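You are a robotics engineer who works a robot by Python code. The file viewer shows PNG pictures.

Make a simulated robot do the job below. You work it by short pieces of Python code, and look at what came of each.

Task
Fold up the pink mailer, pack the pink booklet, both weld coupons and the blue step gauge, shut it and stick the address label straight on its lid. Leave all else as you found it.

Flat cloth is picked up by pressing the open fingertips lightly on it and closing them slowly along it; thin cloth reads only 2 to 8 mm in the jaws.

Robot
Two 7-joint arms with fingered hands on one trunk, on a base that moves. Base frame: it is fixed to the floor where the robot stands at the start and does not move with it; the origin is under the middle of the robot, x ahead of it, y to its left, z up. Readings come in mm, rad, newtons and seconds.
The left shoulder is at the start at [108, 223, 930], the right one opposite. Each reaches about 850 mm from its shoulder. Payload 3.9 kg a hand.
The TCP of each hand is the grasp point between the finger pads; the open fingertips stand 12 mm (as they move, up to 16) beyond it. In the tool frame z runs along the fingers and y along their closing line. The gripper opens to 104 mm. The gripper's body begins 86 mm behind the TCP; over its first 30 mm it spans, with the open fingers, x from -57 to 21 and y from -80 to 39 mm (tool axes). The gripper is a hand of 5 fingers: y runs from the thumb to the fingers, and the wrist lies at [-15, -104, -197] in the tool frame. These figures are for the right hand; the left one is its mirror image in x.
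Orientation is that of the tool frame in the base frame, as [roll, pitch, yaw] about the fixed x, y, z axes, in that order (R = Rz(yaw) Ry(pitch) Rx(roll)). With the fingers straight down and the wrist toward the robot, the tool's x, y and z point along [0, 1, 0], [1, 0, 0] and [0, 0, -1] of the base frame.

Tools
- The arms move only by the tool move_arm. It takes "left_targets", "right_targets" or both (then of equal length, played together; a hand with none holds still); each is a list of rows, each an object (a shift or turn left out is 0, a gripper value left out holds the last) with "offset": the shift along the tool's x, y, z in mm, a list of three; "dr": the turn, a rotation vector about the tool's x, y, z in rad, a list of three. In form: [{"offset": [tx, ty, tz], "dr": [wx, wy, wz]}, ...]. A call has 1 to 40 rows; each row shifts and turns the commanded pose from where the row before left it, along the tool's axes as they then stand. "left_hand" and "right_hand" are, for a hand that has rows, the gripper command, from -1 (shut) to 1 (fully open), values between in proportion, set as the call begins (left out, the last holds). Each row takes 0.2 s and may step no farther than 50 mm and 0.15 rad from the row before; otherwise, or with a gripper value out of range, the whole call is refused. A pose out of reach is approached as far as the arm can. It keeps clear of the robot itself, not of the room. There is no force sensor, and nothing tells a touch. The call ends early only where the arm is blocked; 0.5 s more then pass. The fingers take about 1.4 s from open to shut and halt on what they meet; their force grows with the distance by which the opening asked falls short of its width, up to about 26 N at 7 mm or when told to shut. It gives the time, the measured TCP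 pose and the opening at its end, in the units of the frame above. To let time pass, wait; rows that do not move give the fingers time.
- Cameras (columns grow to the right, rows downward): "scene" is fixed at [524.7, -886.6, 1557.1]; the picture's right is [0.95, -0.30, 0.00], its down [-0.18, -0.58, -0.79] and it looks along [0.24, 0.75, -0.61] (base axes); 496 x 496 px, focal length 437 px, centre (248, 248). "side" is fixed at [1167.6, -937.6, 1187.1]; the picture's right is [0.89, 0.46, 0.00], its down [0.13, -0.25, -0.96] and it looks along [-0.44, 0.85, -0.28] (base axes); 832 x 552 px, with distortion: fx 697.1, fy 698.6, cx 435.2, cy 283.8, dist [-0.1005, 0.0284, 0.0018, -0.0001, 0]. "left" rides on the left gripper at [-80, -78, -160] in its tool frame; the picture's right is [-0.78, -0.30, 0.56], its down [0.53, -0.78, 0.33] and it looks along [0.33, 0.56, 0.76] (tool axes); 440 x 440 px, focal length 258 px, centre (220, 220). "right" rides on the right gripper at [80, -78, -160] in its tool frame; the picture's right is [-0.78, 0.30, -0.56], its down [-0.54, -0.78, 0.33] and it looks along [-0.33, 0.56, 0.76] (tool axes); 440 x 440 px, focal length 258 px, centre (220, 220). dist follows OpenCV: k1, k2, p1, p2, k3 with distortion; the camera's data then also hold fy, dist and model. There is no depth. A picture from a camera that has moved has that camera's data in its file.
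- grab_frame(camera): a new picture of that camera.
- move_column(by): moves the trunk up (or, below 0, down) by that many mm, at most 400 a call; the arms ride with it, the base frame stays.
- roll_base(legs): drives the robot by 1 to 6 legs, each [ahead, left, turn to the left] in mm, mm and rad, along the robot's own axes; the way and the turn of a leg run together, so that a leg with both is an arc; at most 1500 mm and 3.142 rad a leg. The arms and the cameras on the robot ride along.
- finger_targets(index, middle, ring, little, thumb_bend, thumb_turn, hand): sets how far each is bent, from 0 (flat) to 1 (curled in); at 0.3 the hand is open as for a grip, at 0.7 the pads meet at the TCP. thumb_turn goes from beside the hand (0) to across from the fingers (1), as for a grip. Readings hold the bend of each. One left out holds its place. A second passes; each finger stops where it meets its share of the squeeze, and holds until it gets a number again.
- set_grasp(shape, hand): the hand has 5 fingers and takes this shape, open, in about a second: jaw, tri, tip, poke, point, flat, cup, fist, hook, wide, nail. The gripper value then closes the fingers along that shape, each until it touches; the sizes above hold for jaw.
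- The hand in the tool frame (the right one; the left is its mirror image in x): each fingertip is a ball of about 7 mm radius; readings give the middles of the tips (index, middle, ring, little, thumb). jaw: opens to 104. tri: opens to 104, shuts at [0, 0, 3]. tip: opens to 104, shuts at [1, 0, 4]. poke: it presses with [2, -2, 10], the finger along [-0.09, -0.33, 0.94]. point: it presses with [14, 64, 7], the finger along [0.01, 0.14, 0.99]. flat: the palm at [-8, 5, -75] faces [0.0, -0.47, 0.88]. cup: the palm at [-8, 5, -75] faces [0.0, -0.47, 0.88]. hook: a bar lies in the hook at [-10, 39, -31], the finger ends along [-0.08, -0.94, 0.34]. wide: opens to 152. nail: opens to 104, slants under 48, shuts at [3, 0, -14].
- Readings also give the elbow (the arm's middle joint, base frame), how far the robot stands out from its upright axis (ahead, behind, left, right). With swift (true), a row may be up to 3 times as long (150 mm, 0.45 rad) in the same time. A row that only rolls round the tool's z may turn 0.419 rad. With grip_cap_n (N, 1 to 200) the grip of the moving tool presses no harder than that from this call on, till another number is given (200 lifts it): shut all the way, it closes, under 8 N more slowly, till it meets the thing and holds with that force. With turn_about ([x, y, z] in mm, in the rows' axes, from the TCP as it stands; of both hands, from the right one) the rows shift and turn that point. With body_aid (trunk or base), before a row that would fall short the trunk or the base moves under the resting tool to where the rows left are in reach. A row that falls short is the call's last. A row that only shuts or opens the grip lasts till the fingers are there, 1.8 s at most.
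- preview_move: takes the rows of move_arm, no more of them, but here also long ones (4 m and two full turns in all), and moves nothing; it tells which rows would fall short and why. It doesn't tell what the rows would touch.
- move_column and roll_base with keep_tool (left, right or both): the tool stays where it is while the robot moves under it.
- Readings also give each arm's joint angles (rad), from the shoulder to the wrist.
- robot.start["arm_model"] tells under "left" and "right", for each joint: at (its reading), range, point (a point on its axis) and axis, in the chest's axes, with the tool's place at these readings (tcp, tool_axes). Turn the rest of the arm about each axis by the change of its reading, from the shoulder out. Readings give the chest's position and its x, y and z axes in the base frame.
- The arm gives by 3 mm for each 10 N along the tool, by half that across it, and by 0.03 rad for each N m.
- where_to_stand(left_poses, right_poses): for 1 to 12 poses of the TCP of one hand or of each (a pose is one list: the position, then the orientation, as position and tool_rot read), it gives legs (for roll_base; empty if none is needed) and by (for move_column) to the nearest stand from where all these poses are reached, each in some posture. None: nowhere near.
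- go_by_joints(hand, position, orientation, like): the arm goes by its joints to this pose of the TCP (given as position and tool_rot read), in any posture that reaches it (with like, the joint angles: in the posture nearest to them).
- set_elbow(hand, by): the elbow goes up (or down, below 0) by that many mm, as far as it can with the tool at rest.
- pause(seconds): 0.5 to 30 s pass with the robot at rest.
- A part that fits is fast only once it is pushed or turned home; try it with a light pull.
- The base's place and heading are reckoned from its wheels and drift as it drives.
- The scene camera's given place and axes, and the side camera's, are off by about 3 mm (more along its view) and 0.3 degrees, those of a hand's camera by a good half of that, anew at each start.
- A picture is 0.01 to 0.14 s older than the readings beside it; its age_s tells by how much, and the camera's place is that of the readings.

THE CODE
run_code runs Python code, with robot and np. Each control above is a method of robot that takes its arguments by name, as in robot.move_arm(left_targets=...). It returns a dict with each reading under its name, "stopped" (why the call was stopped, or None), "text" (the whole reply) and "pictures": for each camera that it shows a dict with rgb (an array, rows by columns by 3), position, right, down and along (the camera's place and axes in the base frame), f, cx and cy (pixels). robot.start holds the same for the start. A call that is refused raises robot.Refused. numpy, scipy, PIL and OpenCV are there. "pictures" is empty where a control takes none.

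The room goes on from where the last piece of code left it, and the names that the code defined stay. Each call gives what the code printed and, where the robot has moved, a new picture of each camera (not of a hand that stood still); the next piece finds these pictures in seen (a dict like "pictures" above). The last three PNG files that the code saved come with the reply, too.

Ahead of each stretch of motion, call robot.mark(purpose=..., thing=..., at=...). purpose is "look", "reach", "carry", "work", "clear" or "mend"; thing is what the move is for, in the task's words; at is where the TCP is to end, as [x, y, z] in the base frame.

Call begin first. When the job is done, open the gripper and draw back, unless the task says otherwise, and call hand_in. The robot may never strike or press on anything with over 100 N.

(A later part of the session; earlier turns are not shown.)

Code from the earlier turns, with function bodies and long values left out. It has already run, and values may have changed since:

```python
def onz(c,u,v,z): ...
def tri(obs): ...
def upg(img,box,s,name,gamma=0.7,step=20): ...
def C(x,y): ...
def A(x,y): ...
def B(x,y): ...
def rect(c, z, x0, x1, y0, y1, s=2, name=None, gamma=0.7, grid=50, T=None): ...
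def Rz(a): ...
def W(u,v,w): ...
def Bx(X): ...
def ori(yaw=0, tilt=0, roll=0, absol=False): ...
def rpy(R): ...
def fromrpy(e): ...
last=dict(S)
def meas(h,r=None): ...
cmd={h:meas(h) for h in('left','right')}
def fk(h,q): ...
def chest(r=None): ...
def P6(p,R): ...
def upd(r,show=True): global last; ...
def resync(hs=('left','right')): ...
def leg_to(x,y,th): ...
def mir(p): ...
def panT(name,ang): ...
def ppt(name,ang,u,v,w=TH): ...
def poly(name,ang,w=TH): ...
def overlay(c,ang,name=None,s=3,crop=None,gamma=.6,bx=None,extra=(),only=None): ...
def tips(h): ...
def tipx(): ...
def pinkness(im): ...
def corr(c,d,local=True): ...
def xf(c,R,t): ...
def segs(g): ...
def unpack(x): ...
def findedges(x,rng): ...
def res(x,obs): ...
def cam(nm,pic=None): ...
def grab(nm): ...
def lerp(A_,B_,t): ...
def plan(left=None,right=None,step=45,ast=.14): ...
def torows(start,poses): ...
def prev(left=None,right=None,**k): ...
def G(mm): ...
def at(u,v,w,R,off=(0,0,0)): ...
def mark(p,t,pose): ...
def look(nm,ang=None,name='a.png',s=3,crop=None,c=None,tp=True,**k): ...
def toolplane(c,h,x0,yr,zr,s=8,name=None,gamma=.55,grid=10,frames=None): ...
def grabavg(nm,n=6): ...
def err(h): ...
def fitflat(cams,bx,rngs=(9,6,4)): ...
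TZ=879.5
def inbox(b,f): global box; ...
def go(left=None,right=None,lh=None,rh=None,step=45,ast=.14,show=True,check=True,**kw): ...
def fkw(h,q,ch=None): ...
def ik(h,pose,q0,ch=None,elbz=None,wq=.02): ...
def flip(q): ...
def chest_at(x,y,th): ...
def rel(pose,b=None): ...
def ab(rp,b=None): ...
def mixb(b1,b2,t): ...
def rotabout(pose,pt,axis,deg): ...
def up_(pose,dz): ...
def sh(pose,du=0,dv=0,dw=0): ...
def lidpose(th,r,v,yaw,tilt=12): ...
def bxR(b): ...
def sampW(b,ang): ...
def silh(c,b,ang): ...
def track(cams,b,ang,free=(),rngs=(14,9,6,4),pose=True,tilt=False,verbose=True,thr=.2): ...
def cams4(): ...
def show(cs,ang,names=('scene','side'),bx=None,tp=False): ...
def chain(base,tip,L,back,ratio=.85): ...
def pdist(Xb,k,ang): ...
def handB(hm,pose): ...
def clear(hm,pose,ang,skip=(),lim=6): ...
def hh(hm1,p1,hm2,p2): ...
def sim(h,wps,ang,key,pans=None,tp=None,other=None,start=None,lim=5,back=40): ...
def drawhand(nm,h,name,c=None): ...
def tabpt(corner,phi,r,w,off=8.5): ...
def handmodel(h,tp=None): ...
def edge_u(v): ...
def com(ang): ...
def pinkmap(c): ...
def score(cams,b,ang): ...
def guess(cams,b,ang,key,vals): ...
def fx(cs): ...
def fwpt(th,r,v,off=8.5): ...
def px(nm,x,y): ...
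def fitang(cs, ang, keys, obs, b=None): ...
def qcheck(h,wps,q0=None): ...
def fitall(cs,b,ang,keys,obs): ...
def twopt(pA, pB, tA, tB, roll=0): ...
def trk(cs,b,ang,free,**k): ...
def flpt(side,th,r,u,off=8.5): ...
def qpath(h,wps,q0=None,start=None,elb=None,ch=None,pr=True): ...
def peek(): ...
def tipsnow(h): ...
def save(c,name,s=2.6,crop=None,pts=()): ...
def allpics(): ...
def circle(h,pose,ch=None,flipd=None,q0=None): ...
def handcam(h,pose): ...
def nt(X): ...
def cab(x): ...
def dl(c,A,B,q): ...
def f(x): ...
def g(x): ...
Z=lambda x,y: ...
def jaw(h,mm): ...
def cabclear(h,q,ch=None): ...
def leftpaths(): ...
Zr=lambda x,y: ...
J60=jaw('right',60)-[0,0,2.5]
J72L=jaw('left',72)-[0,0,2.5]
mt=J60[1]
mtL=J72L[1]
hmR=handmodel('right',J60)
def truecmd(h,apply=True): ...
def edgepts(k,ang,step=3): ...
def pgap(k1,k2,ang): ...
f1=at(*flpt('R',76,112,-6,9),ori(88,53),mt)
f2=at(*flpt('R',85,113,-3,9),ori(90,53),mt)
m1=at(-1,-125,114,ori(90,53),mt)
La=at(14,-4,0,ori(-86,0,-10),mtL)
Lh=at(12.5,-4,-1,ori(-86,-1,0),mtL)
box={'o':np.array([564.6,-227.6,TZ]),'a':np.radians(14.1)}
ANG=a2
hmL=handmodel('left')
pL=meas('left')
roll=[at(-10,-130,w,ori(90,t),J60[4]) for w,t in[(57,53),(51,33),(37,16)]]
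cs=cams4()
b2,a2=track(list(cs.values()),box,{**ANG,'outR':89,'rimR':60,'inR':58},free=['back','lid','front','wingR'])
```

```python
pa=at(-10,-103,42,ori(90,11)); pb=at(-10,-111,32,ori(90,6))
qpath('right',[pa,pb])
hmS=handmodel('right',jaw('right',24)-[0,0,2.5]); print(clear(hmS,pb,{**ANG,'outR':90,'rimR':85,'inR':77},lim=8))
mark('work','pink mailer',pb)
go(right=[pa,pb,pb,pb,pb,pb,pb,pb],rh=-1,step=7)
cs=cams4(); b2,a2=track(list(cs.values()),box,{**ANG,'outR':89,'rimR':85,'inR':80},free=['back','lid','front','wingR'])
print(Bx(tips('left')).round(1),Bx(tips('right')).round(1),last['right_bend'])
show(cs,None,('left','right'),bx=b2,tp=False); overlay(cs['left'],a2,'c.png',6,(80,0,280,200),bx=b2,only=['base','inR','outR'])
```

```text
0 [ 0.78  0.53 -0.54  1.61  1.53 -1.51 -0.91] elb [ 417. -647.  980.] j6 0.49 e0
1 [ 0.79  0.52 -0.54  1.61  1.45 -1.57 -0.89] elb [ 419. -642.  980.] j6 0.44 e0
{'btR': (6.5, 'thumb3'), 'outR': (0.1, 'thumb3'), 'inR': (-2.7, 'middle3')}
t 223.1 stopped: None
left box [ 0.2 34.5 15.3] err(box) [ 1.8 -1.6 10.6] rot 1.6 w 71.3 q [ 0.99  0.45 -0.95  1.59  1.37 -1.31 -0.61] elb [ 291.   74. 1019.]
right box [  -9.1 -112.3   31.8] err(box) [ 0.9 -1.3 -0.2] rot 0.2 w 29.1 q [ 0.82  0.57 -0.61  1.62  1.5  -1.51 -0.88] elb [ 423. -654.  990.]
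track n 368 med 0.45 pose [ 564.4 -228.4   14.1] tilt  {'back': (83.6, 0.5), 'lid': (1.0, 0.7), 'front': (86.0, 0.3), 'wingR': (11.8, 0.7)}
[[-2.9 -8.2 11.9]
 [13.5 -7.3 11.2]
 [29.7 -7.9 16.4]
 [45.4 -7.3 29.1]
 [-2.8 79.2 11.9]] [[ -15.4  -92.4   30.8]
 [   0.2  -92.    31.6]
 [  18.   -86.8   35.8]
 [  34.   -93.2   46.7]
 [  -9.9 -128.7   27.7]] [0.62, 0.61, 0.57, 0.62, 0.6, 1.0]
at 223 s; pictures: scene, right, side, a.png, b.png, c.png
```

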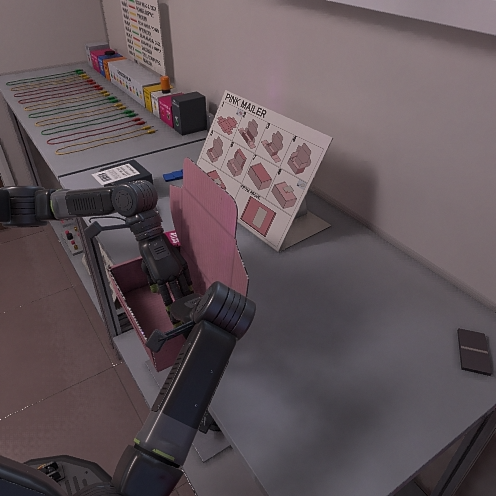

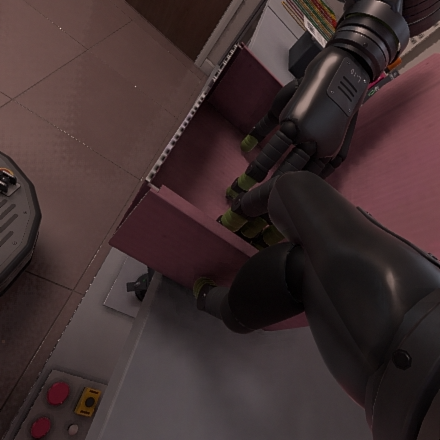

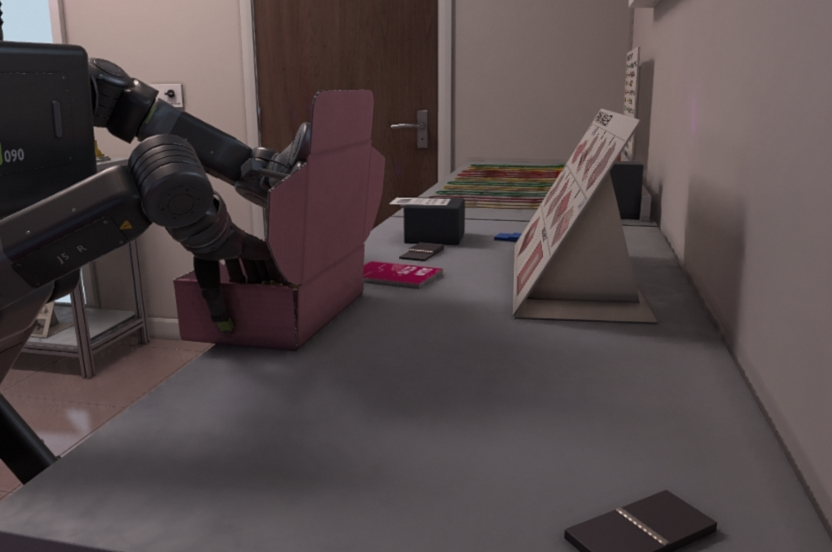

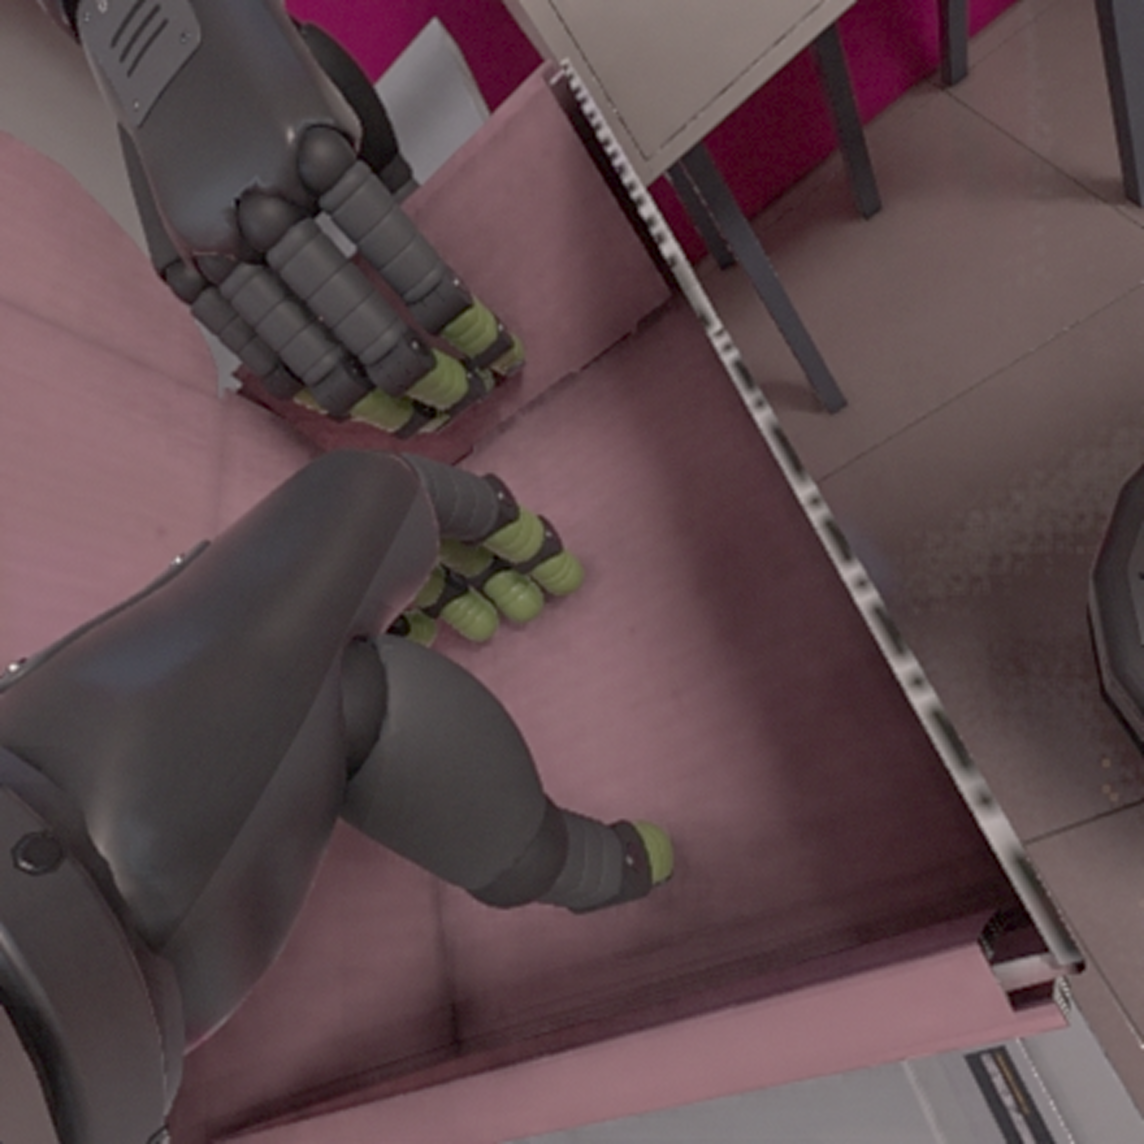

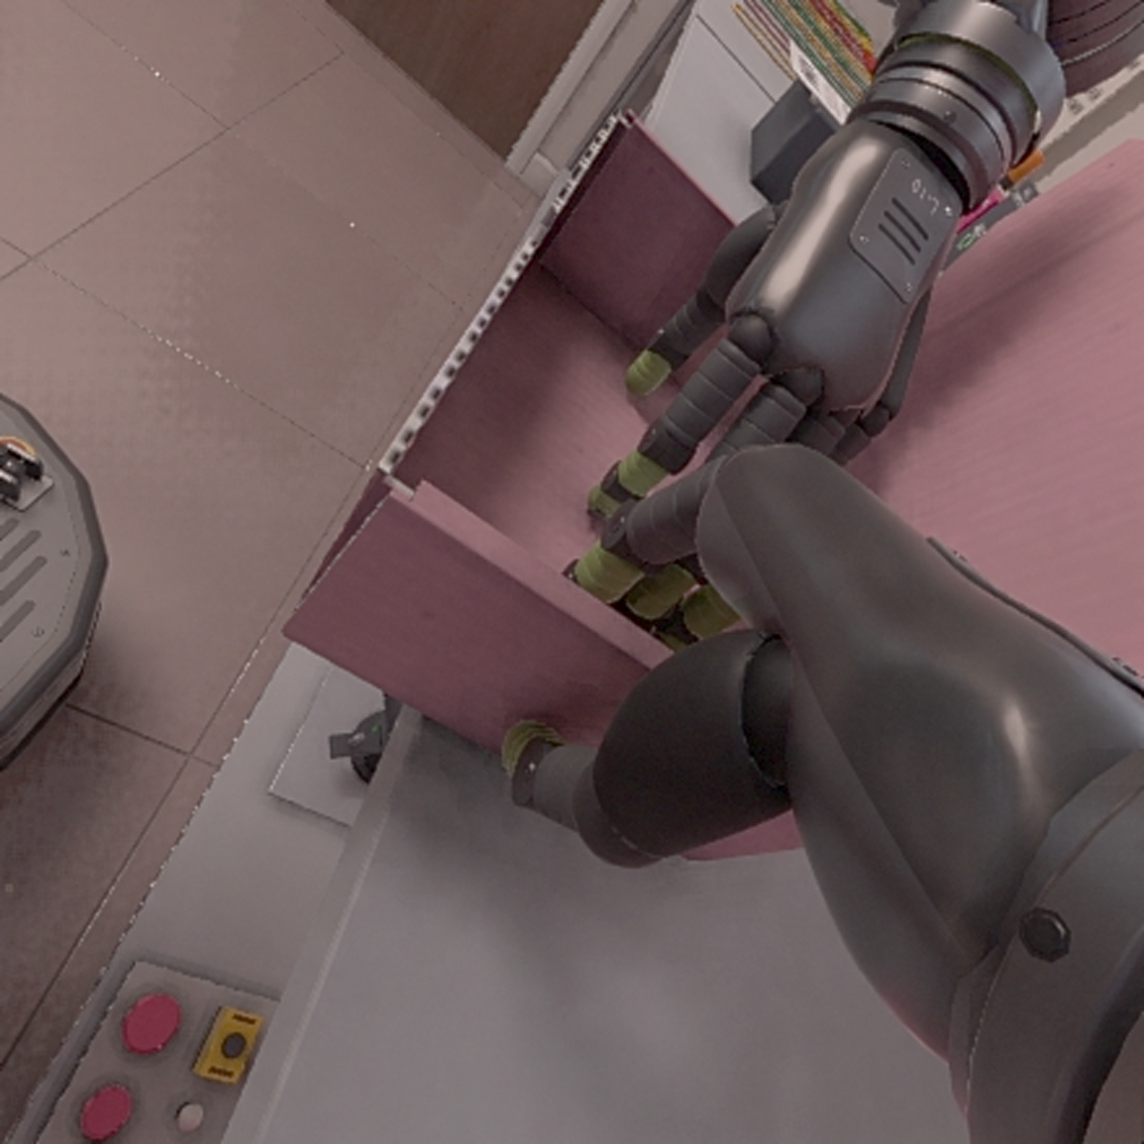

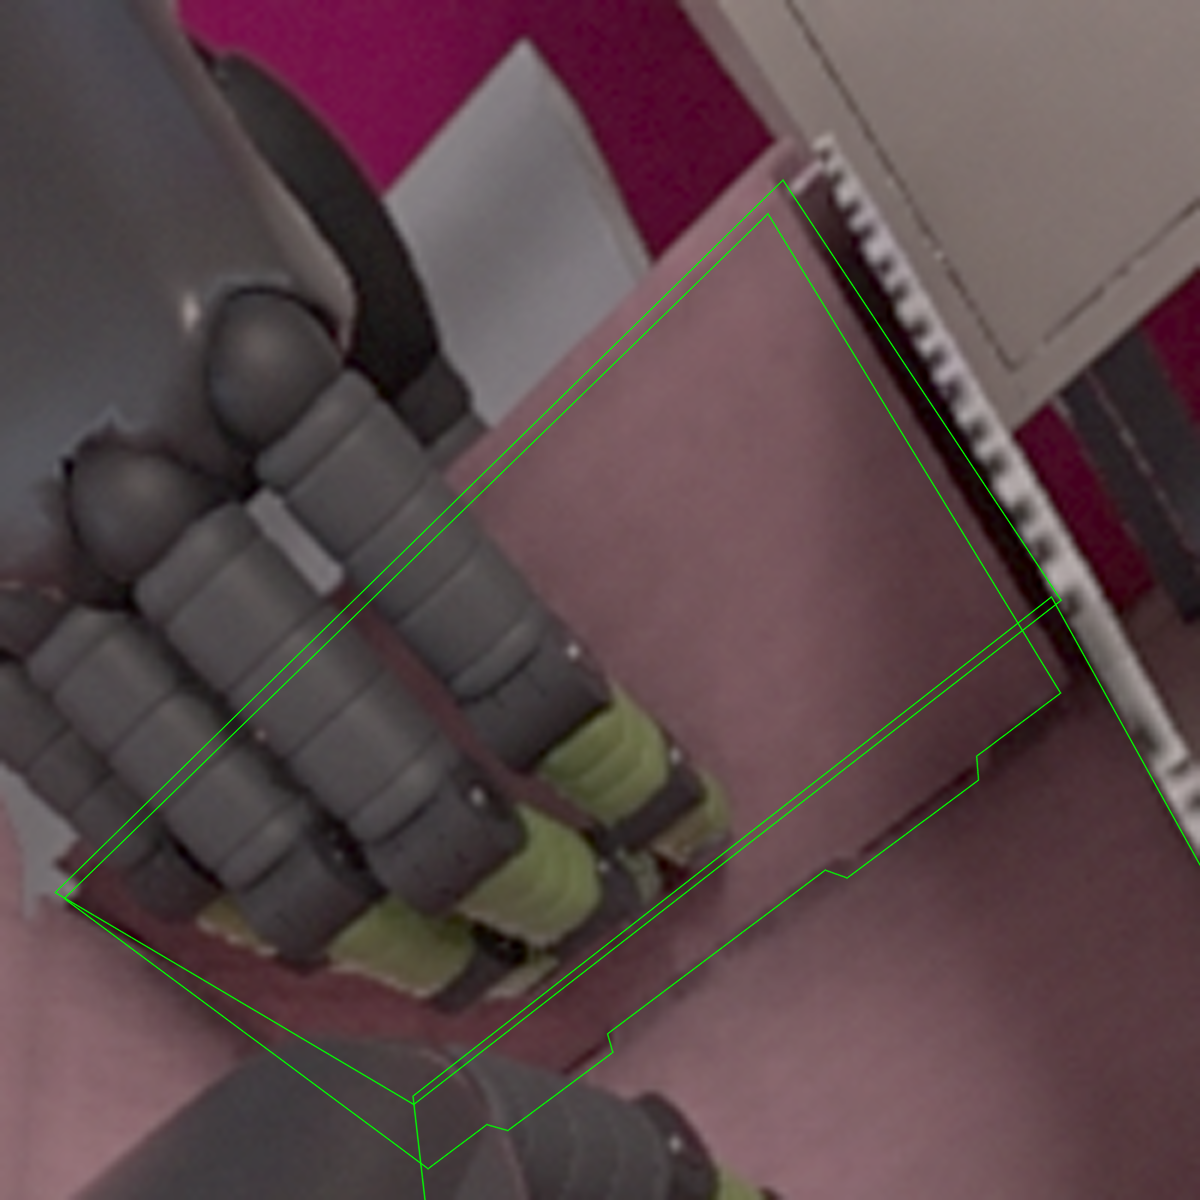

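```python
box={'o':np.array([564.6,-228.0,TZ]),'a':np.radians(14.1)}; ANG={**a2,'outR':90,'rimR':85,'inR':79,'ftR':90,'btR':90}
J46L=jaw('left',46)-[0,0,2.5]; J50=jaw('right',52)-[0,0,2.5]
Ra=cmd['right']; Ru=at(-12,-112,105,ori(88,10)); Rv=at(-20,-260,135,ori(65,14)); Rw_=at(0,-380,125,ori(35,16))
sim('right',[Ru,Rv,Rw_],ANG,None,tp=J50,lim=8); q,_=qpath('right',[Ru,Rv,Rw_]); print(cabclear('right',q))
L1=at(-2,25,60,ori(-87,4)); L2=at(-4,-55,108,ori(-90,18)); L3=at(-4,-112,100,ori(-90,22)); L4=at(-3,-111,33,ori(-90,22))
sim('left',[L1,L2,L3,L4],ANG,None,tp=J46L,lim=10); qpath('left',[L1,L2,L3,L4])
print(Bx(J46L@L4[1].T+L4[0]).round(0))
for a_,b_ in[(L1,Rv),(L2,Rw_),(L3,Rw_)]: print(hh(handmodel('left',J46L),a_,handmodel('right',J50),b_))
prev(left=[None,None,L1,L2,L3,L4],right=[Ra,Ru,Rv,Rw_],step=[45,25,45,45,35,25])
```

```text
0 None None None {} 
1 None None None {} 
2 None None None {} 
0 [ 0.91  0.59 -0.56  1.67  1.6  -1.55 -0.76] elb [ 437. -659. 1014.] j6 0.46 e0
1 [ 0.71  1.04 -0.36  1.78  1.78 -1.32 -0.68] elb [ 363. -785. 1056.] j6 0.69 e0
2 [ 0.44  1.42 -0.33  1.78  1.85 -0.83 -0.5 ] elb [ 293. -848. 1135.] j4 0.74 e0
(199, 172)
0 None None None {'base': (-1.0, 'thumb3'), 'table': (1.0, 'thumb3')} 
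1 None None None {} 
2 None None None {} 
3 None None None {'outR': (1.8, 'little2'), 'rimR': (1.8, 'little2'), 'inR': (1.7, 'thumb3'), 'btR': (5.1, 'little2'), 'base': (6.7, 'thumb3'), 'table': (8.7, 'thumb3')} 
0 [ 1.05  0.44 -0.92  1.6   1.45 -1.33 -0.59] elb [ 299.   74. 1032.] j6 0.67 e0
1 [ 1.1   0.34 -0.93  1.55  1.59 -1.16 -0.63] elb [ 322.   48. 1038.] j2 0.74 e0
2 [ 1.09  0.23 -0.98  1.46  1.57 -1.05 -0.64] elb [ 337.   14. 1032.] j2 0.63 e0
3 [ 1.    0.23 -1.04  1.4   1.58 -0.96 -0.78] elb [ 322.   11. 1006.] j2 0.63 e0
[[  -9. -141.   40.]
 [   8. -141.   39.]
 [  24. -140.   43.]
 [  39. -134.   57.]
 [  -3.  -84.   18.]]
(189, 'middle1', 'index2')
(241, 'middle2', 'index2')
(186, 'middle2', 'index2')
17 rows: every row is in reach
left fingertips at the last pose, as now bent (base frame): [[593.0, -377.0, 926.0], [609.0, -373.0, 926.0], [625.0, -369.0, 930.0], [638.0, -361.0, 942.0], [579.0, -296.0, 893.0]]
right fingertips at the last pose, as now bent (base frame): [[664.0, -578.0, 1008.0], [677.0, -588.0, 1008.0], [692.0, -596.0, 1013.0], [699.0, -613.0, 1023.0], [646.0, -607.0, 999.0]]
at 223 s; pictures: scene, side
```

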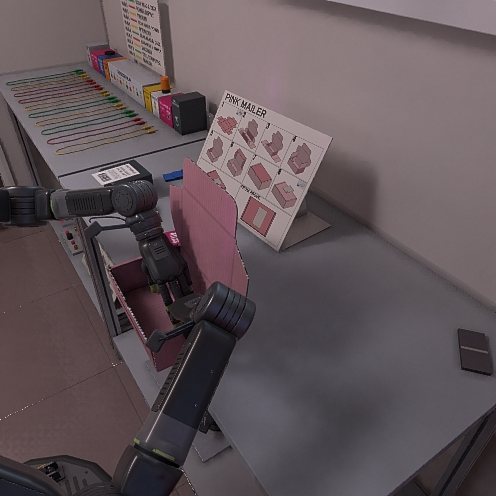

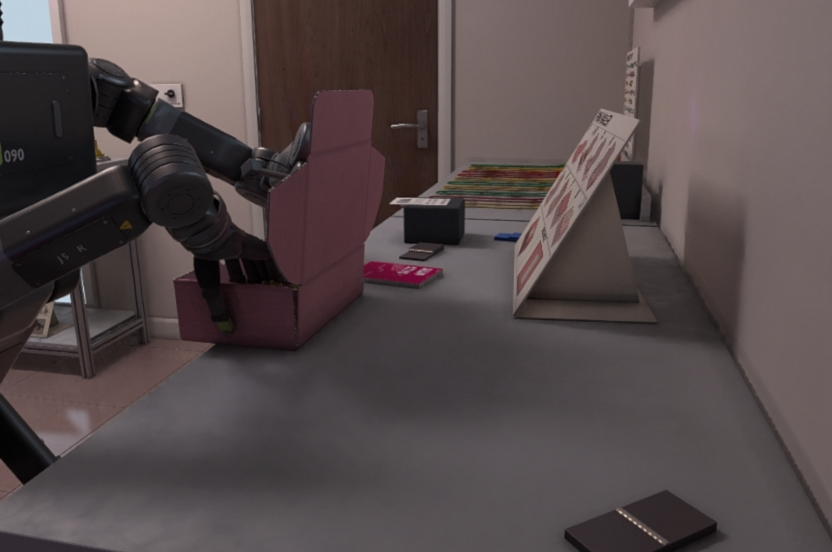

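```python
L3=at(-4,-113,100,ori(-90,22))
mark('clear','pink mailer',Rw_)
go(left=[None,None,L1,L2,L3],right=[Ra,Ru,Rv,Rw_],rh=G(56),step=[45,25,45,45,35])
cs=cams4(); b2,a2=track(list(cs.values()),box,ANG,free=['back','lid','front','wingR','outR'])
b3,a3=trk(cs,box,ANG,['back','lid','front','wingR','outR'])
show(cs,a2,('scene','right','left'),bx=b2,tp=True)
```

```text
t 228.8 stopped: None
left box [  -3.1 -111.3  101.3] err(box) [0.9 1.7 1.3] rot 0.3 w 69.4 q [ 1.01  0.18 -0.85  1.48  1.47 -1.15 -0.64] elb [ 333.    2. 1010.]
right box [-2.000e-01 -3.816e+02  1.250e+02] err(box) [-0.2 -1.6  0. ] rot 0.4 w 55.8 q [ 0.27  1.12  0.1   1.79  1.58 -1.14 -0.45] elb [ 300. -820. 1048.]
track n 245 med 0.46 pose [ 564.7 -227.4   14.1] tilt  {'back': (84.0, 0.6), 'lid': (0.6, 0.8), 'front': (86.2, 0.4), 'wingR': (11.9, 0.8), 'outR': (61.3, 0.8)}
track n 206 med 0.4 pose [ 565.  -227.    13.9] tilt  {'back': (84.5, 0.7), 'lid': (-0.0, 0.9), 'front': (79.7, 0.5), 'wingR': (11.6, 1.0), 'outR': (61.7, 0.8)}
at 229 s; pictures: scene, right, left, side, a.png, b.png, c.png
```

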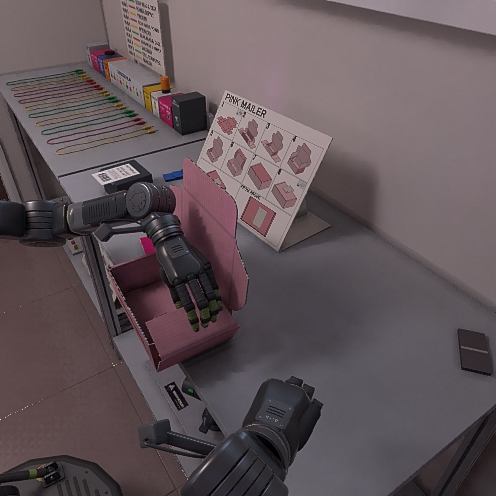

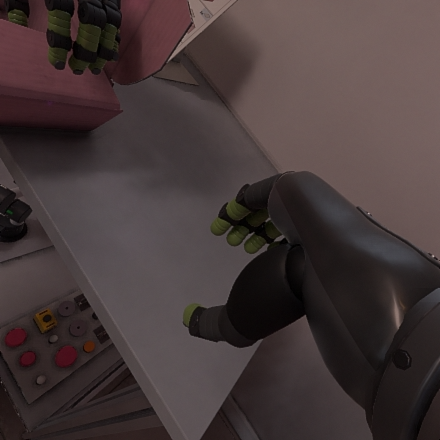

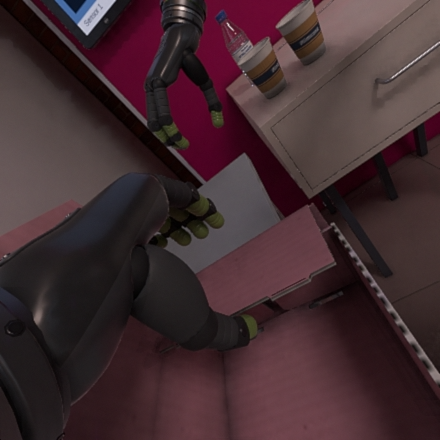

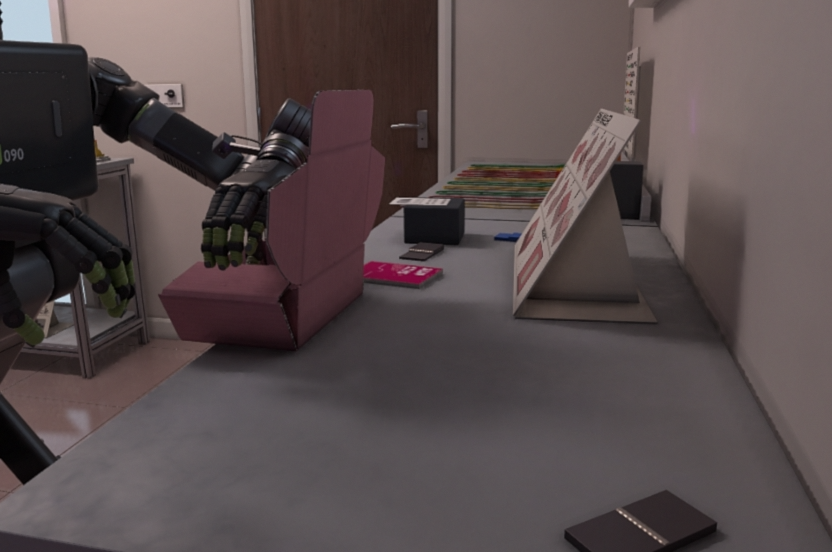

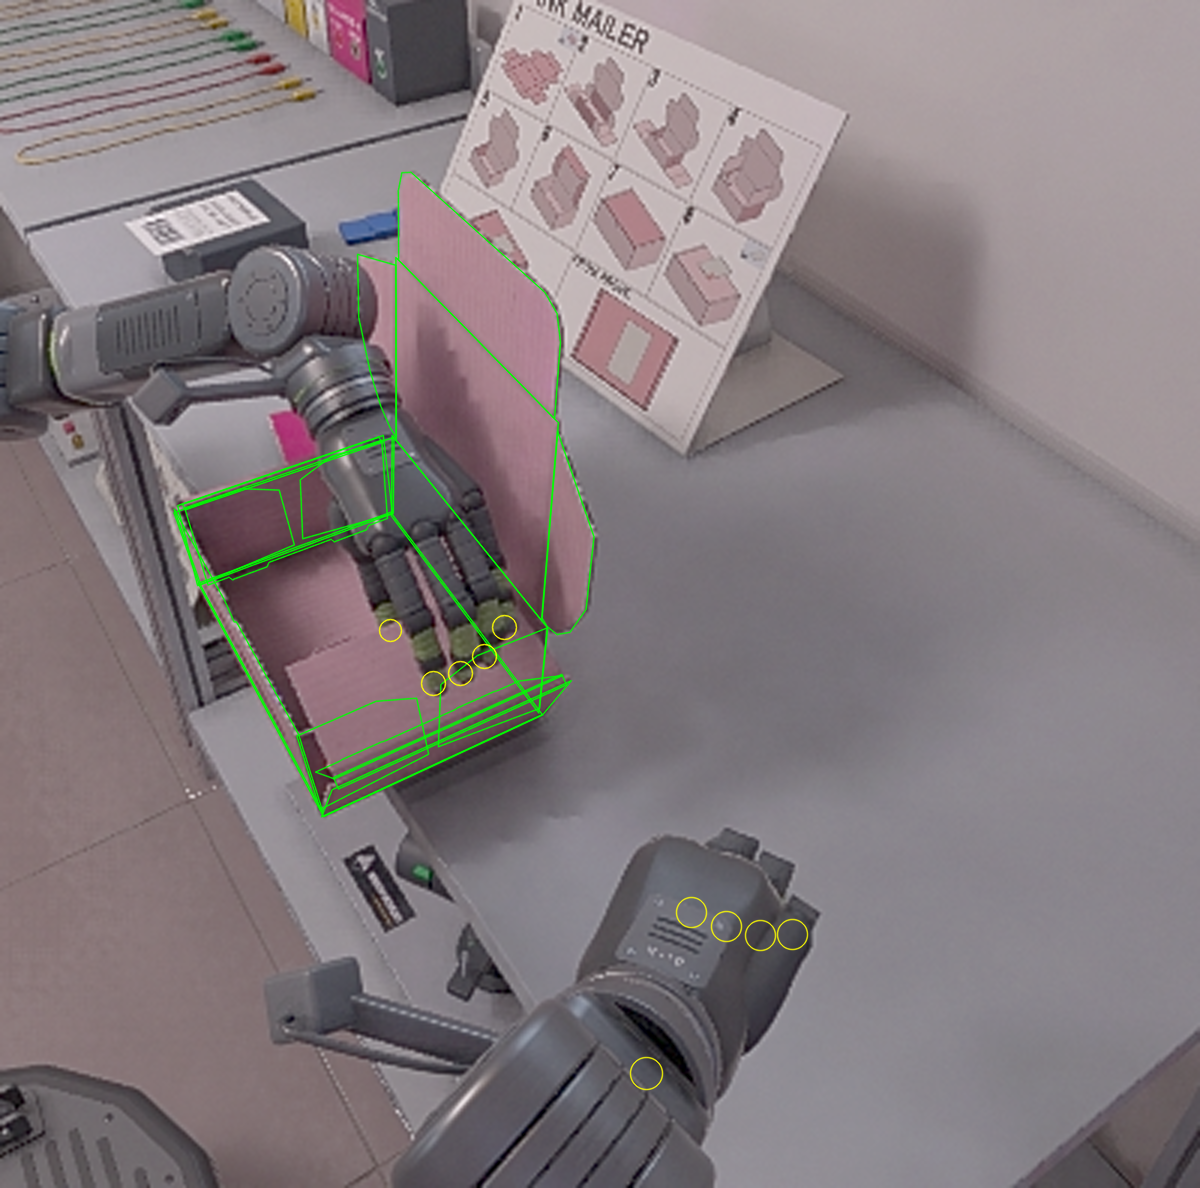

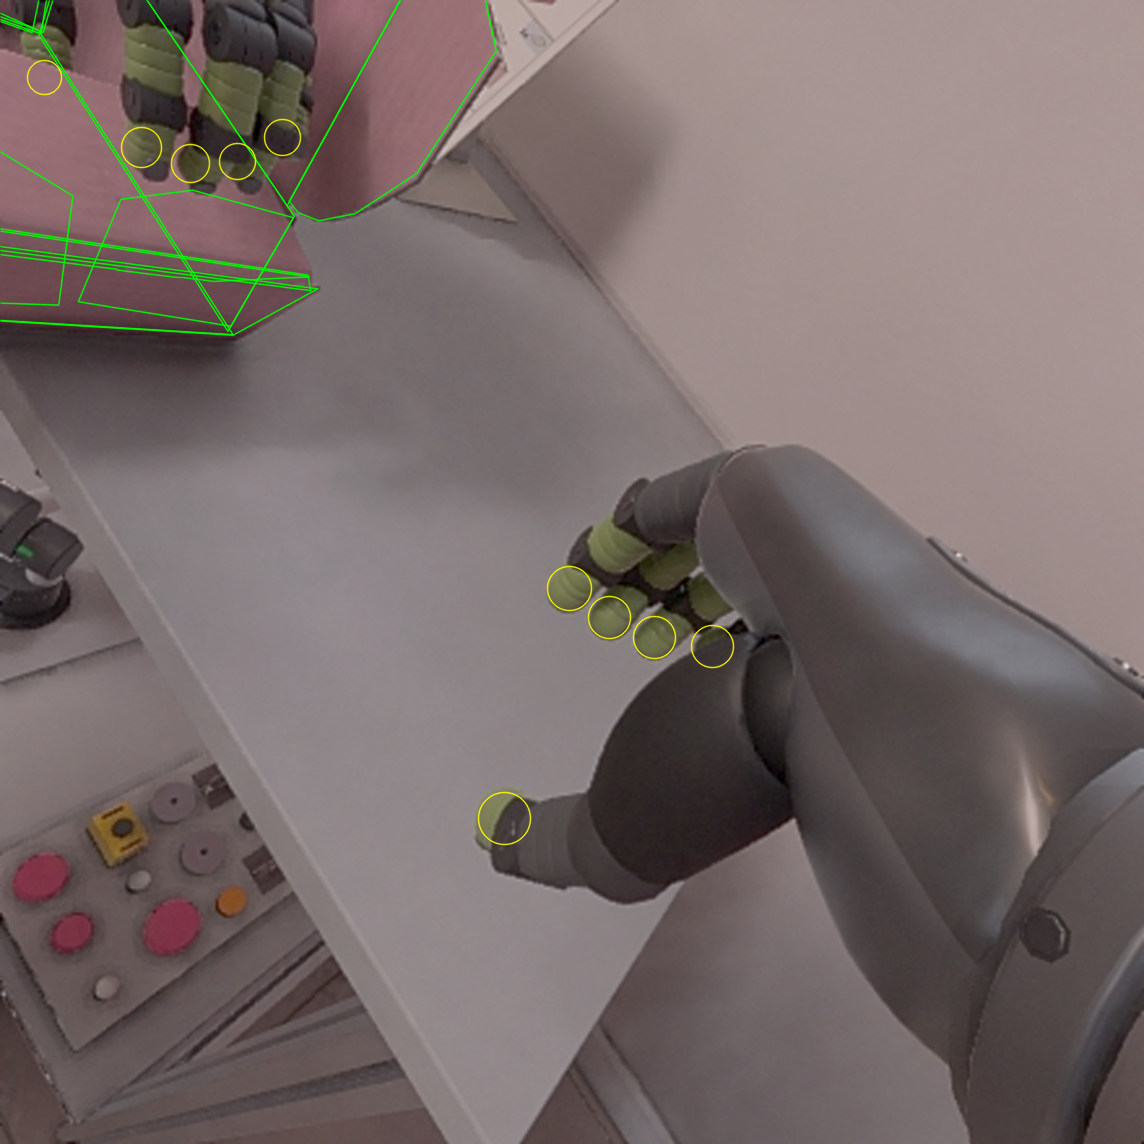

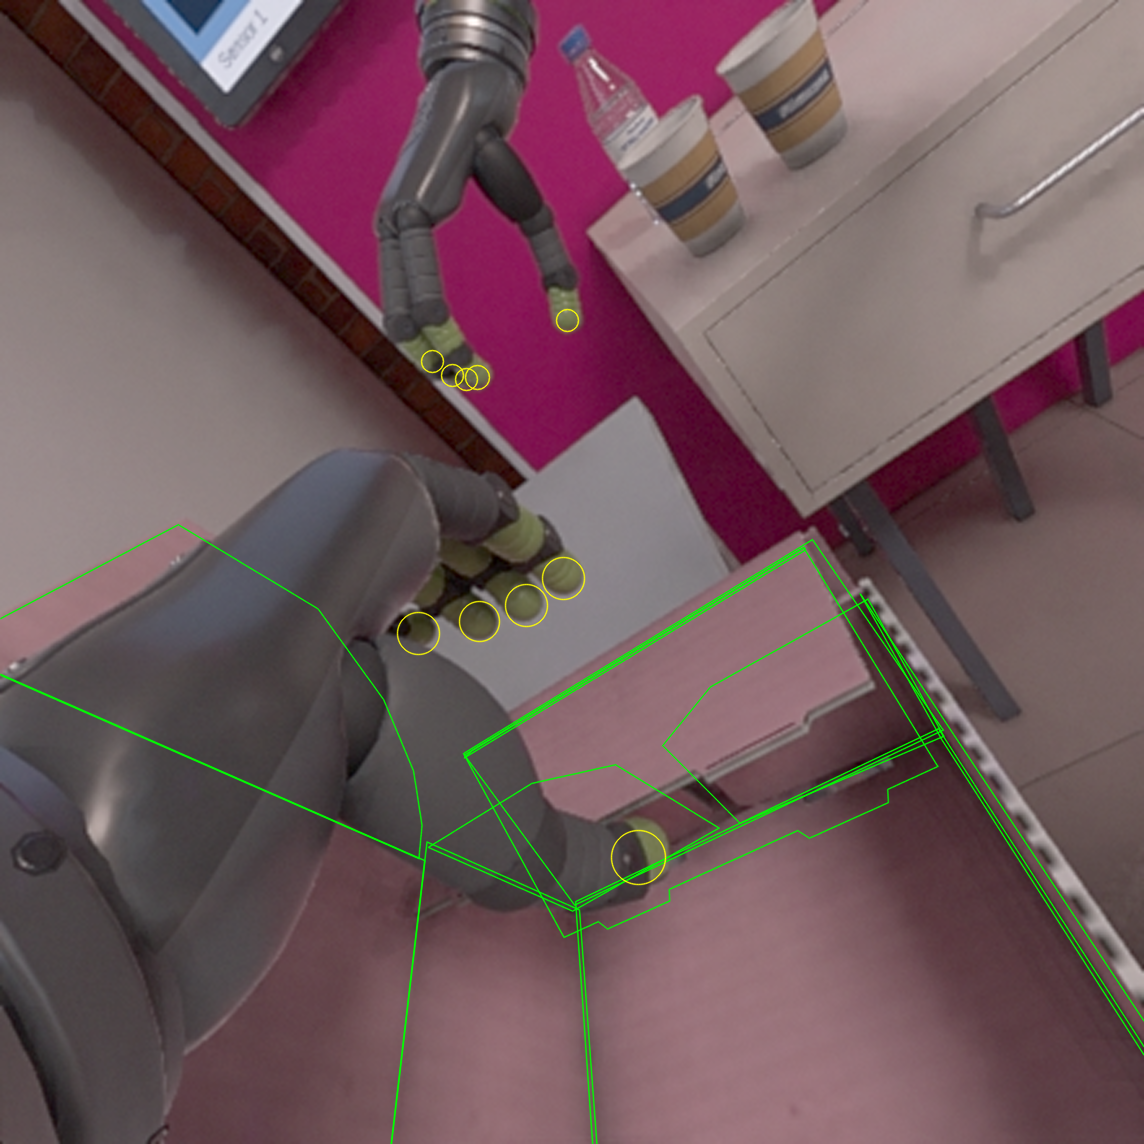

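```python
box={'o':np.array([564.8,-227.4,TZ]),'a':np.radians(14.05)}
A0={**a2,'outR':61.5,'rimR':55,'inR':55}
A0=fitang(cs,A0,['rimR'],[('left',874,684,'inR',-72,-281),('scene',286,664,'inR',-72,-281)])
print(ppt('inR',A0,0,-281,1).round(0),Bx(tips('left')).round(0))
def JRt(mm): return jaw('right',mm)-[0,0,2.5]
th60=JRt(60)[4]; th36=JRt(36)[4]
r0=at(-10,-215,75,ori(75,34),th60); r1=at(-10,-168,47,ori(90,40),th60); r2=at(-10,-131,52,ori(90,34),th60); r3=at(-10,-130,37,ori(90,16),th60)
r4=at(-10,-130,35,ori(90,4),th36); r5=at(-10,-130,35,ori(90,-20),th36); r6=(r5[0]-10*r5[1][:,1],r5[1])
for nm,w,mm,a_ in[('r0',r0,60,A0),('r1',r1,60,A0),('r2',r2,60,{**A0,'outR':90}),('r4',r4,36,{**A0,'outR':90,'rimR':80,'inR':70}),('r5',r5,36,{**A0,'outR':90,'rimR':85,'inR':75}),('r6',r6,14,{**A0,'outR':90,'rimR':90,'inR':88})]:
    hm_=handmodel('right',JRt(mm)); Lh=at(12.5,2,-1,ori(-86,-1,0),mtL)
    print(nm,Bx(JRt(mm)@w[1].T+w[0])[[1,4]].round(0).tolist(),clear(hm_,w,a_,lim=6),hh(hm_,w,handmodel('left',J72L),Lh))
q,_=qpath('right',[r0,r1,r2,r3,r4,r5,r6]); print(cabclear('right',q))
prev(right=[r0,r1,r2,r3,r4,r5,r6],left=[at(-2,-40,112,ori(-89,14)),at(12.5,2,70,ori(-86,0),mtL),Lh])
```

```text
{'rimR': np.float64(52.5)} [-3.1  1.6  0.4  2.7]
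[  0. -80.  90.] [[  -9. -152.  114.]
 [   7. -153.  113.]
 [  23. -153.  118.]
 [  39. -149.  130.]
 [  -3.  -72.   82.]]
r0 [[17.0, -157.0, 116.0], [-10.0, -215.0, 75.0]] {} (142, 'index3', 'middle1')
r1 [[1.0, -110.0, 94.0], [-10.0, -168.0, 47.0]] {'inR': (1.3, 'middle3')} (94, 'middle3', 'middle1')
r2 [[1.0, -68.0, 93.0], [-10.0, -131.0, 52.0]] {'ftR': (4.0, 'thumb3'), 'outR': (0.5, 'thumb3')} (58, 'middle3', 'middle1')
r4 [[1.0, -79.0, 37.0], [-10.0, -130.0, 35.0]] {'ftR': (3.0, 'thumb3'), 'outR': (-0.5, 'thumb3'), 'inR': (0.5, 'middle3')} (34, 'middle2', 'middle1')
r5 [[1.0, -83.0, 16.0], [-10.0, -130.0, 35.0]] {'ftR': (-3.3, 'thumb2'), 'outR': (-10.2, 'thumb2'), 'rimR': (-8.3, 'thumb2'), 'inR': (-5.5, 'thumb2')} (16, 'ring1', 'middle1')
r6 [[1.0, -102.0, 25.0], [-10.0, -129.0, 36.0]] {'ftR': (1.0, 'thumb2'), 'outR': (-4.9, 'thumb2'), 'rimR': (-4.7, 'thumb2'), 'inR': (1.1, 'thumb2')} (32, 'ring1', 'middle1')
0 [ 0.54  0.75 -0.23  1.66  1.89 -1.27 -0.99] elb [ 363. -726.  976.] j6 0.73 e0
1 [ 0.62  0.59 -0.32  1.46  1.99 -1.45 -1.22] elb [ 385. -679.  960.] j6 0.56 e0
2 [ 0.65  0.52 -0.36  1.55  1.82 -1.43 -1.08] elb [ 394. -656.  957.] j6 0.58 e0
3 [ 0.72  0.44 -0.4   1.61  1.49 -1.57 -0.92] elb [ 409. -627.  959.] j6 0.43 e0
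4 [ 0.76  0.39 -0.42  1.63  1.3  -1.71 -0.86] elb [ 418. -609.  962.] j6 0.29 e0
5 [ 0.84  0.22 -0.52  1.61  0.9  -1.99 -0.8 ] elb [ 431. -548.  969.] j6 0.01 e0
6 [ 0.84  0.24 -0.51  1.62  0.91 -2.   -0.81] elb [ 432. -554.  970.] j6 0.00 e0
(243, 369)
20 rows: every row is in reach
left fingertips at the last pose, as now bent (base frame): [[560.0, -227.0, 880.0], [577.0, -222.0, 880.0], [592.0, -218.0, 884.0], [607.0, -214.0, 897.0], [539.0, -142.0, 883.0]]
right fingertips at the last pose, as now bent (base frame): [[569.0, -311.0, 898.0], [585.0, -307.0, 898.0], [600.0, -301.0, 901.0], [614.0, -292.0, 912.0], [591.0, -374.0, 923.0]]
at 229 s; pictures: scene, side
```

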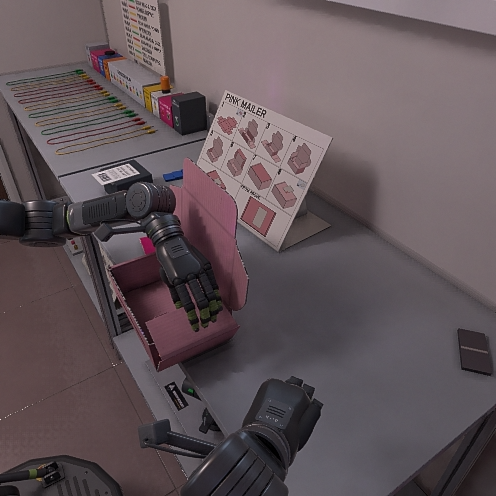

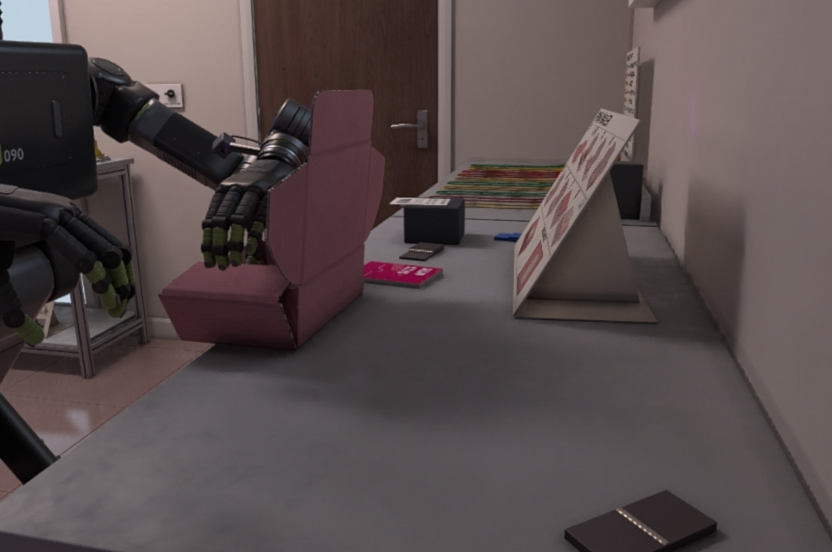

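```python
U=9; th34=JRt(34)[4]
r0=at(U-6,-215,78,ori(78,34),th60); r1=at(U,-168,48,ori(88,40),th60); r2=at(U,-131,52,ori(89,34),th60); r3=at(U,-130,37,ori(90,16),th60)
r4=at(U,-130,29,ori(90,6),th34); r5=at(U,-130,21,ori(90,-4),th34); r6=at(U,-130,21,ori(90,11),JRt(22)[4])
Lh=at(12.5,4,-1,ori(-86,-1,0),mtL)
for nm,w,mm,a_ in[('r0',r0,60,A0),('r1',r1,60,A0),('r2',r2,60,{**A0,'outR':90}),('r3',r3,60,{**A0,'outR':90,'rimR':60,'inR':58}),('r4',r4,34,{**A0,'outR':90,'rimR':80,'inR':72}),('r5',r5,34,{**A0,'outR':90,'rimR':85,'inR':74}),('r6',r6,22,{**A0,'outR':90,'rimR':90,'inR':80})]:
    hm_=handmodel('right',JRt(mm))
    print(nm,Bx(w[0]).round(0),Bx(JRt(mm)@w[1].T+w[0])[[1,4]].round(0).tolist(),clear(hm_,w,a_,lim=7),hh(hm_,w,handmodel('left',J72L),Lh))
q,_=qpath('right',[r0,r1,r2,r3,r4,r5,r6]); print(cabclear('right',q))
La=at(-2,-45,110,ori(-89,14)); Lb=at(12.5,4,70,ori(-86,0),mtL)
sim('left',[La,Lb,Lh],A0,None,tp=J72L,lim=8)
# fallback: left pinch beside the right one
AW={**A0,'outR':90,'rimR':85,'inR':79}
for u_,ro,ya in[(-56,12,-90),(-58,8,-85),(-54,10,-80)]:
    Lp=at(u_,-112,33,ori(ya,22,ro)); print(u_,ro,ya,clear(handmodel('left',J46L),Lp,AW,lim=5),hh(handmodel('left',J46L),Lp,handmodel('right',JRt(26)),r6))
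```

```text
r0 [   9. -186.  102.] [[27.0, -156.0, 119.0], [3.0, -215.0, 78.0]] {} (144, 'index3', 'middle1')
r1 [  10. -141.   75.] [[22.0, -110.0, 95.0], [9.0, -168.0, 48.0]] {'inR': (2.4, 'middle3')} (96, 'index3', 'middle1')
r2 [  10. -102.   76.] [[21.0, -68.0, 93.0], [9.0, -131.0, 52.0]] {'btR': (4.0, 'thumb3'), 'outR': (0.5, 'thumb3')} (60, 'middle3', 'middle1')
r3 [  9. -95.  51.] [[20.0, -57.0, 56.0], [9.0, -130.0, 37.0]] {'btR': (3.0, 'thumb3'), 'outR': (-0.5, 'thumb3'), 'inR': (-4.3, 'middle3')} (31, 'middle3', 'middle1')
r4 [   9. -106.   35.] [[20.0, -81.0, 33.0], [9.0, -130.0, 29.0]] {'btR': (3.0, 'thumb3'), 'outR': (-0.5, 'thumb3'), 'inR': (-1.5, 'middle3')} (36, 'middle2', 'middle1')
r5 [   9. -105.   23.] [[20.0, -81.0, 16.0], [9.0, -130.0, 21.0]] {'btR': (3.0, 'thumb3'), 'outR': (-4.3, 'thumb1'), 'rimR': (-4.3, 'thumb1'), 'inR': (-0.6, 'middle3')} (25, 'middle1', 'middle1')
r6 [   9. -112.   28.] [[20.0, -93.0, 27.0], [9.0, -130.0, 21.0]] {'btR': (3.0, 'thumb3'), 'outR': (-0.5, 'thumb3'), 'inR': (2.6, 'index3')} (47, 'middle2', 'middle1')
0 [ 0.61  0.7  -0.25  1.57  1.89 -1.36 -1.03] elb [ 380. -711.  978.] j6 0.65 e0
1 [ 0.66  0.57 -0.32  1.4   1.97 -1.44 -1.23] elb [ 394. -670.  964.] j6 0.57 e0
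2 [ 0.7   0.5  -0.36  1.47  1.81 -1.43 -1.11] elb [ 404. -645.  962.] j6 0.57 e0
3 [ 0.76  0.41 -0.4   1.52  1.48 -1.58 -0.97] elb [ 419. -616.  966.] j6 0.42 e0
4 [ 0.78  0.38 -0.42  1.53  1.32 -1.68 -0.93] elb [ 423. -604.  967.] j6 0.32 e0
5 [ 0.8   0.32 -0.46  1.54  1.14 -1.78 -0.89] elb [ 427. -581.  967.] j6 0.23 e0
6 [ 0.74  0.42 -0.4   1.51  1.41 -1.62 -0.99] elb [ 415. -618.  962.] j6 0.39 e0
(186, 312)
0 None None None {'inR': (7.1, 'thumb3')} 
1 None None None {} 
2 None None None {'base': (-8.8, 'thumb3'), 'table': (-7.2, 'index3')} 
-56 12 -90 {'front': (-2.2, 'thumb1'), 'outR': (2.9, 'index1'), 'rimR': (3.0, 'index1'), 'inR': (0.8, 'thumb3')} (3, 'little1', 'palm')
-58 8 -85 {'front': (-4.8, 'thumb1'), 'outR': (3.1, 'little2'), 'rimR': (3.1, 'little2'), 'inR': (0.8, 'thumb3')} (-1, 'little1', 'palm')
-54 10 -80 {'front': (-6.9, 'thumb1'), 'ftR': (3.3, 'little3'), 'outR': (-0.2, 'little3'), 'rimR': (0.2, 'little2'), 'inR': (0.8, 'thumb3')} (-2, 'little1', 'palm')
at 229 s; pictures: none, as the robot has not moved
```

```python
U=12
r0=at(U-6,-215,78,ori(78,34),th60); r1=at(U,-168,48,ori(88,40),th60); r2=at(U,-131,52,ori(89,34),th60); r3=at(U,-130,37,ori(90,16),th60)
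r4=at(U,-130,29,ori(90,7),th34); r5=at(U,-130,21,ori(90,0),th34)
Lb=at(12.5,4,60,ori(-86,0),mtL); Lc=at(12.5,4,20,ori(-86,-1),mtL)
mark('mend','pink mailer',r3)
go(left=[La,Lb,Lc,Lh],right=[None,lerp(cmd['right'],r0,.55),r0,r1],rh=G(60),step=[40,40,35,20])
go(right=[r2,r3],step=13,ast=.11,show=False)
go(right=[r4,r5],rh=G(34),step=10,ast=.11)
cs=cams4(); b2,a2=track(list(cs.values()),box,{**ANG,'outR':90,'rimR':85,'inR':74},free=['back','lid','front','wingR'])
print(Bx(tips('left')).round(1),Bx(tips('right')).round(1),last['right_bend'])
show(cs,None,('left','right'),bx=b2,tp=False); overlay(cs['left'],a2,'c.png',6,(80,0,280,200),bx=b2,only=['base','inR','outR'])
```

```text
t 232.4 stopped: None
left box [-1.8 46.3 14.1] err(box) [-0.3  0.3  9.4] rot 1.2 w 72.0 q [ 0.99  0.47 -0.94  1.6   1.38 -1.32 -0.62] elb [ 286.   80. 1015.]
right box [  11.4 -142.7   76.4] err(box) [-1.5 -1.4  1. ] rot 0.5 w 58.6 q [ 0.65  0.54 -0.27  1.4   1.93 -1.48 -1.22] elb [ 395. -661.  960.]
t 235.6 stopped: None
left box [-1.8 45.9 14.7] err(box) [-0.3 -0.1 10. ] rot 1.2 w 71.3 q [ 0.99  0.47 -0.94  1.6   1.38 -1.32 -0.62] elb [ 286.   82. 1016.]
right box [  11.6 -106.6   26.3] err(box) [-0.4 -1.6  1.6] rot 0.4 w 38.6 q [ 0.9   0.5  -0.68  1.53  1.4  -1.55 -0.87] elb [ 443. -630. 1000.]
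track n 351 med 0.52 pose [ 565.5 -227.5   13.9] tilt  {'back': (85.2, 0.5), 'lid': (-0.8, 0.7), 'front': (86.1, 0.2), 'wingR': (10.9, 1.1)}
[[-4.8  2.3 10. ]
 [12.2  4.4 11.5]
 [27.6  3.5 15.5]
 [43.3  3.9 28.3]
 [-5.3 89.6 12. ]] [[   5.4  -81.6   23.9]
 [  23.2  -80.6   23.2]
 [  39.1  -83.4   27.2]
 [  53.1  -83.    38.8]
 [  10.9 -131.3   24.5]] [0.57, 0.56, 0.58, 0.59, 0.56, 1.0]
at 236 s; pictures: scene, right, left, side, a.png, b.png, c.png
```

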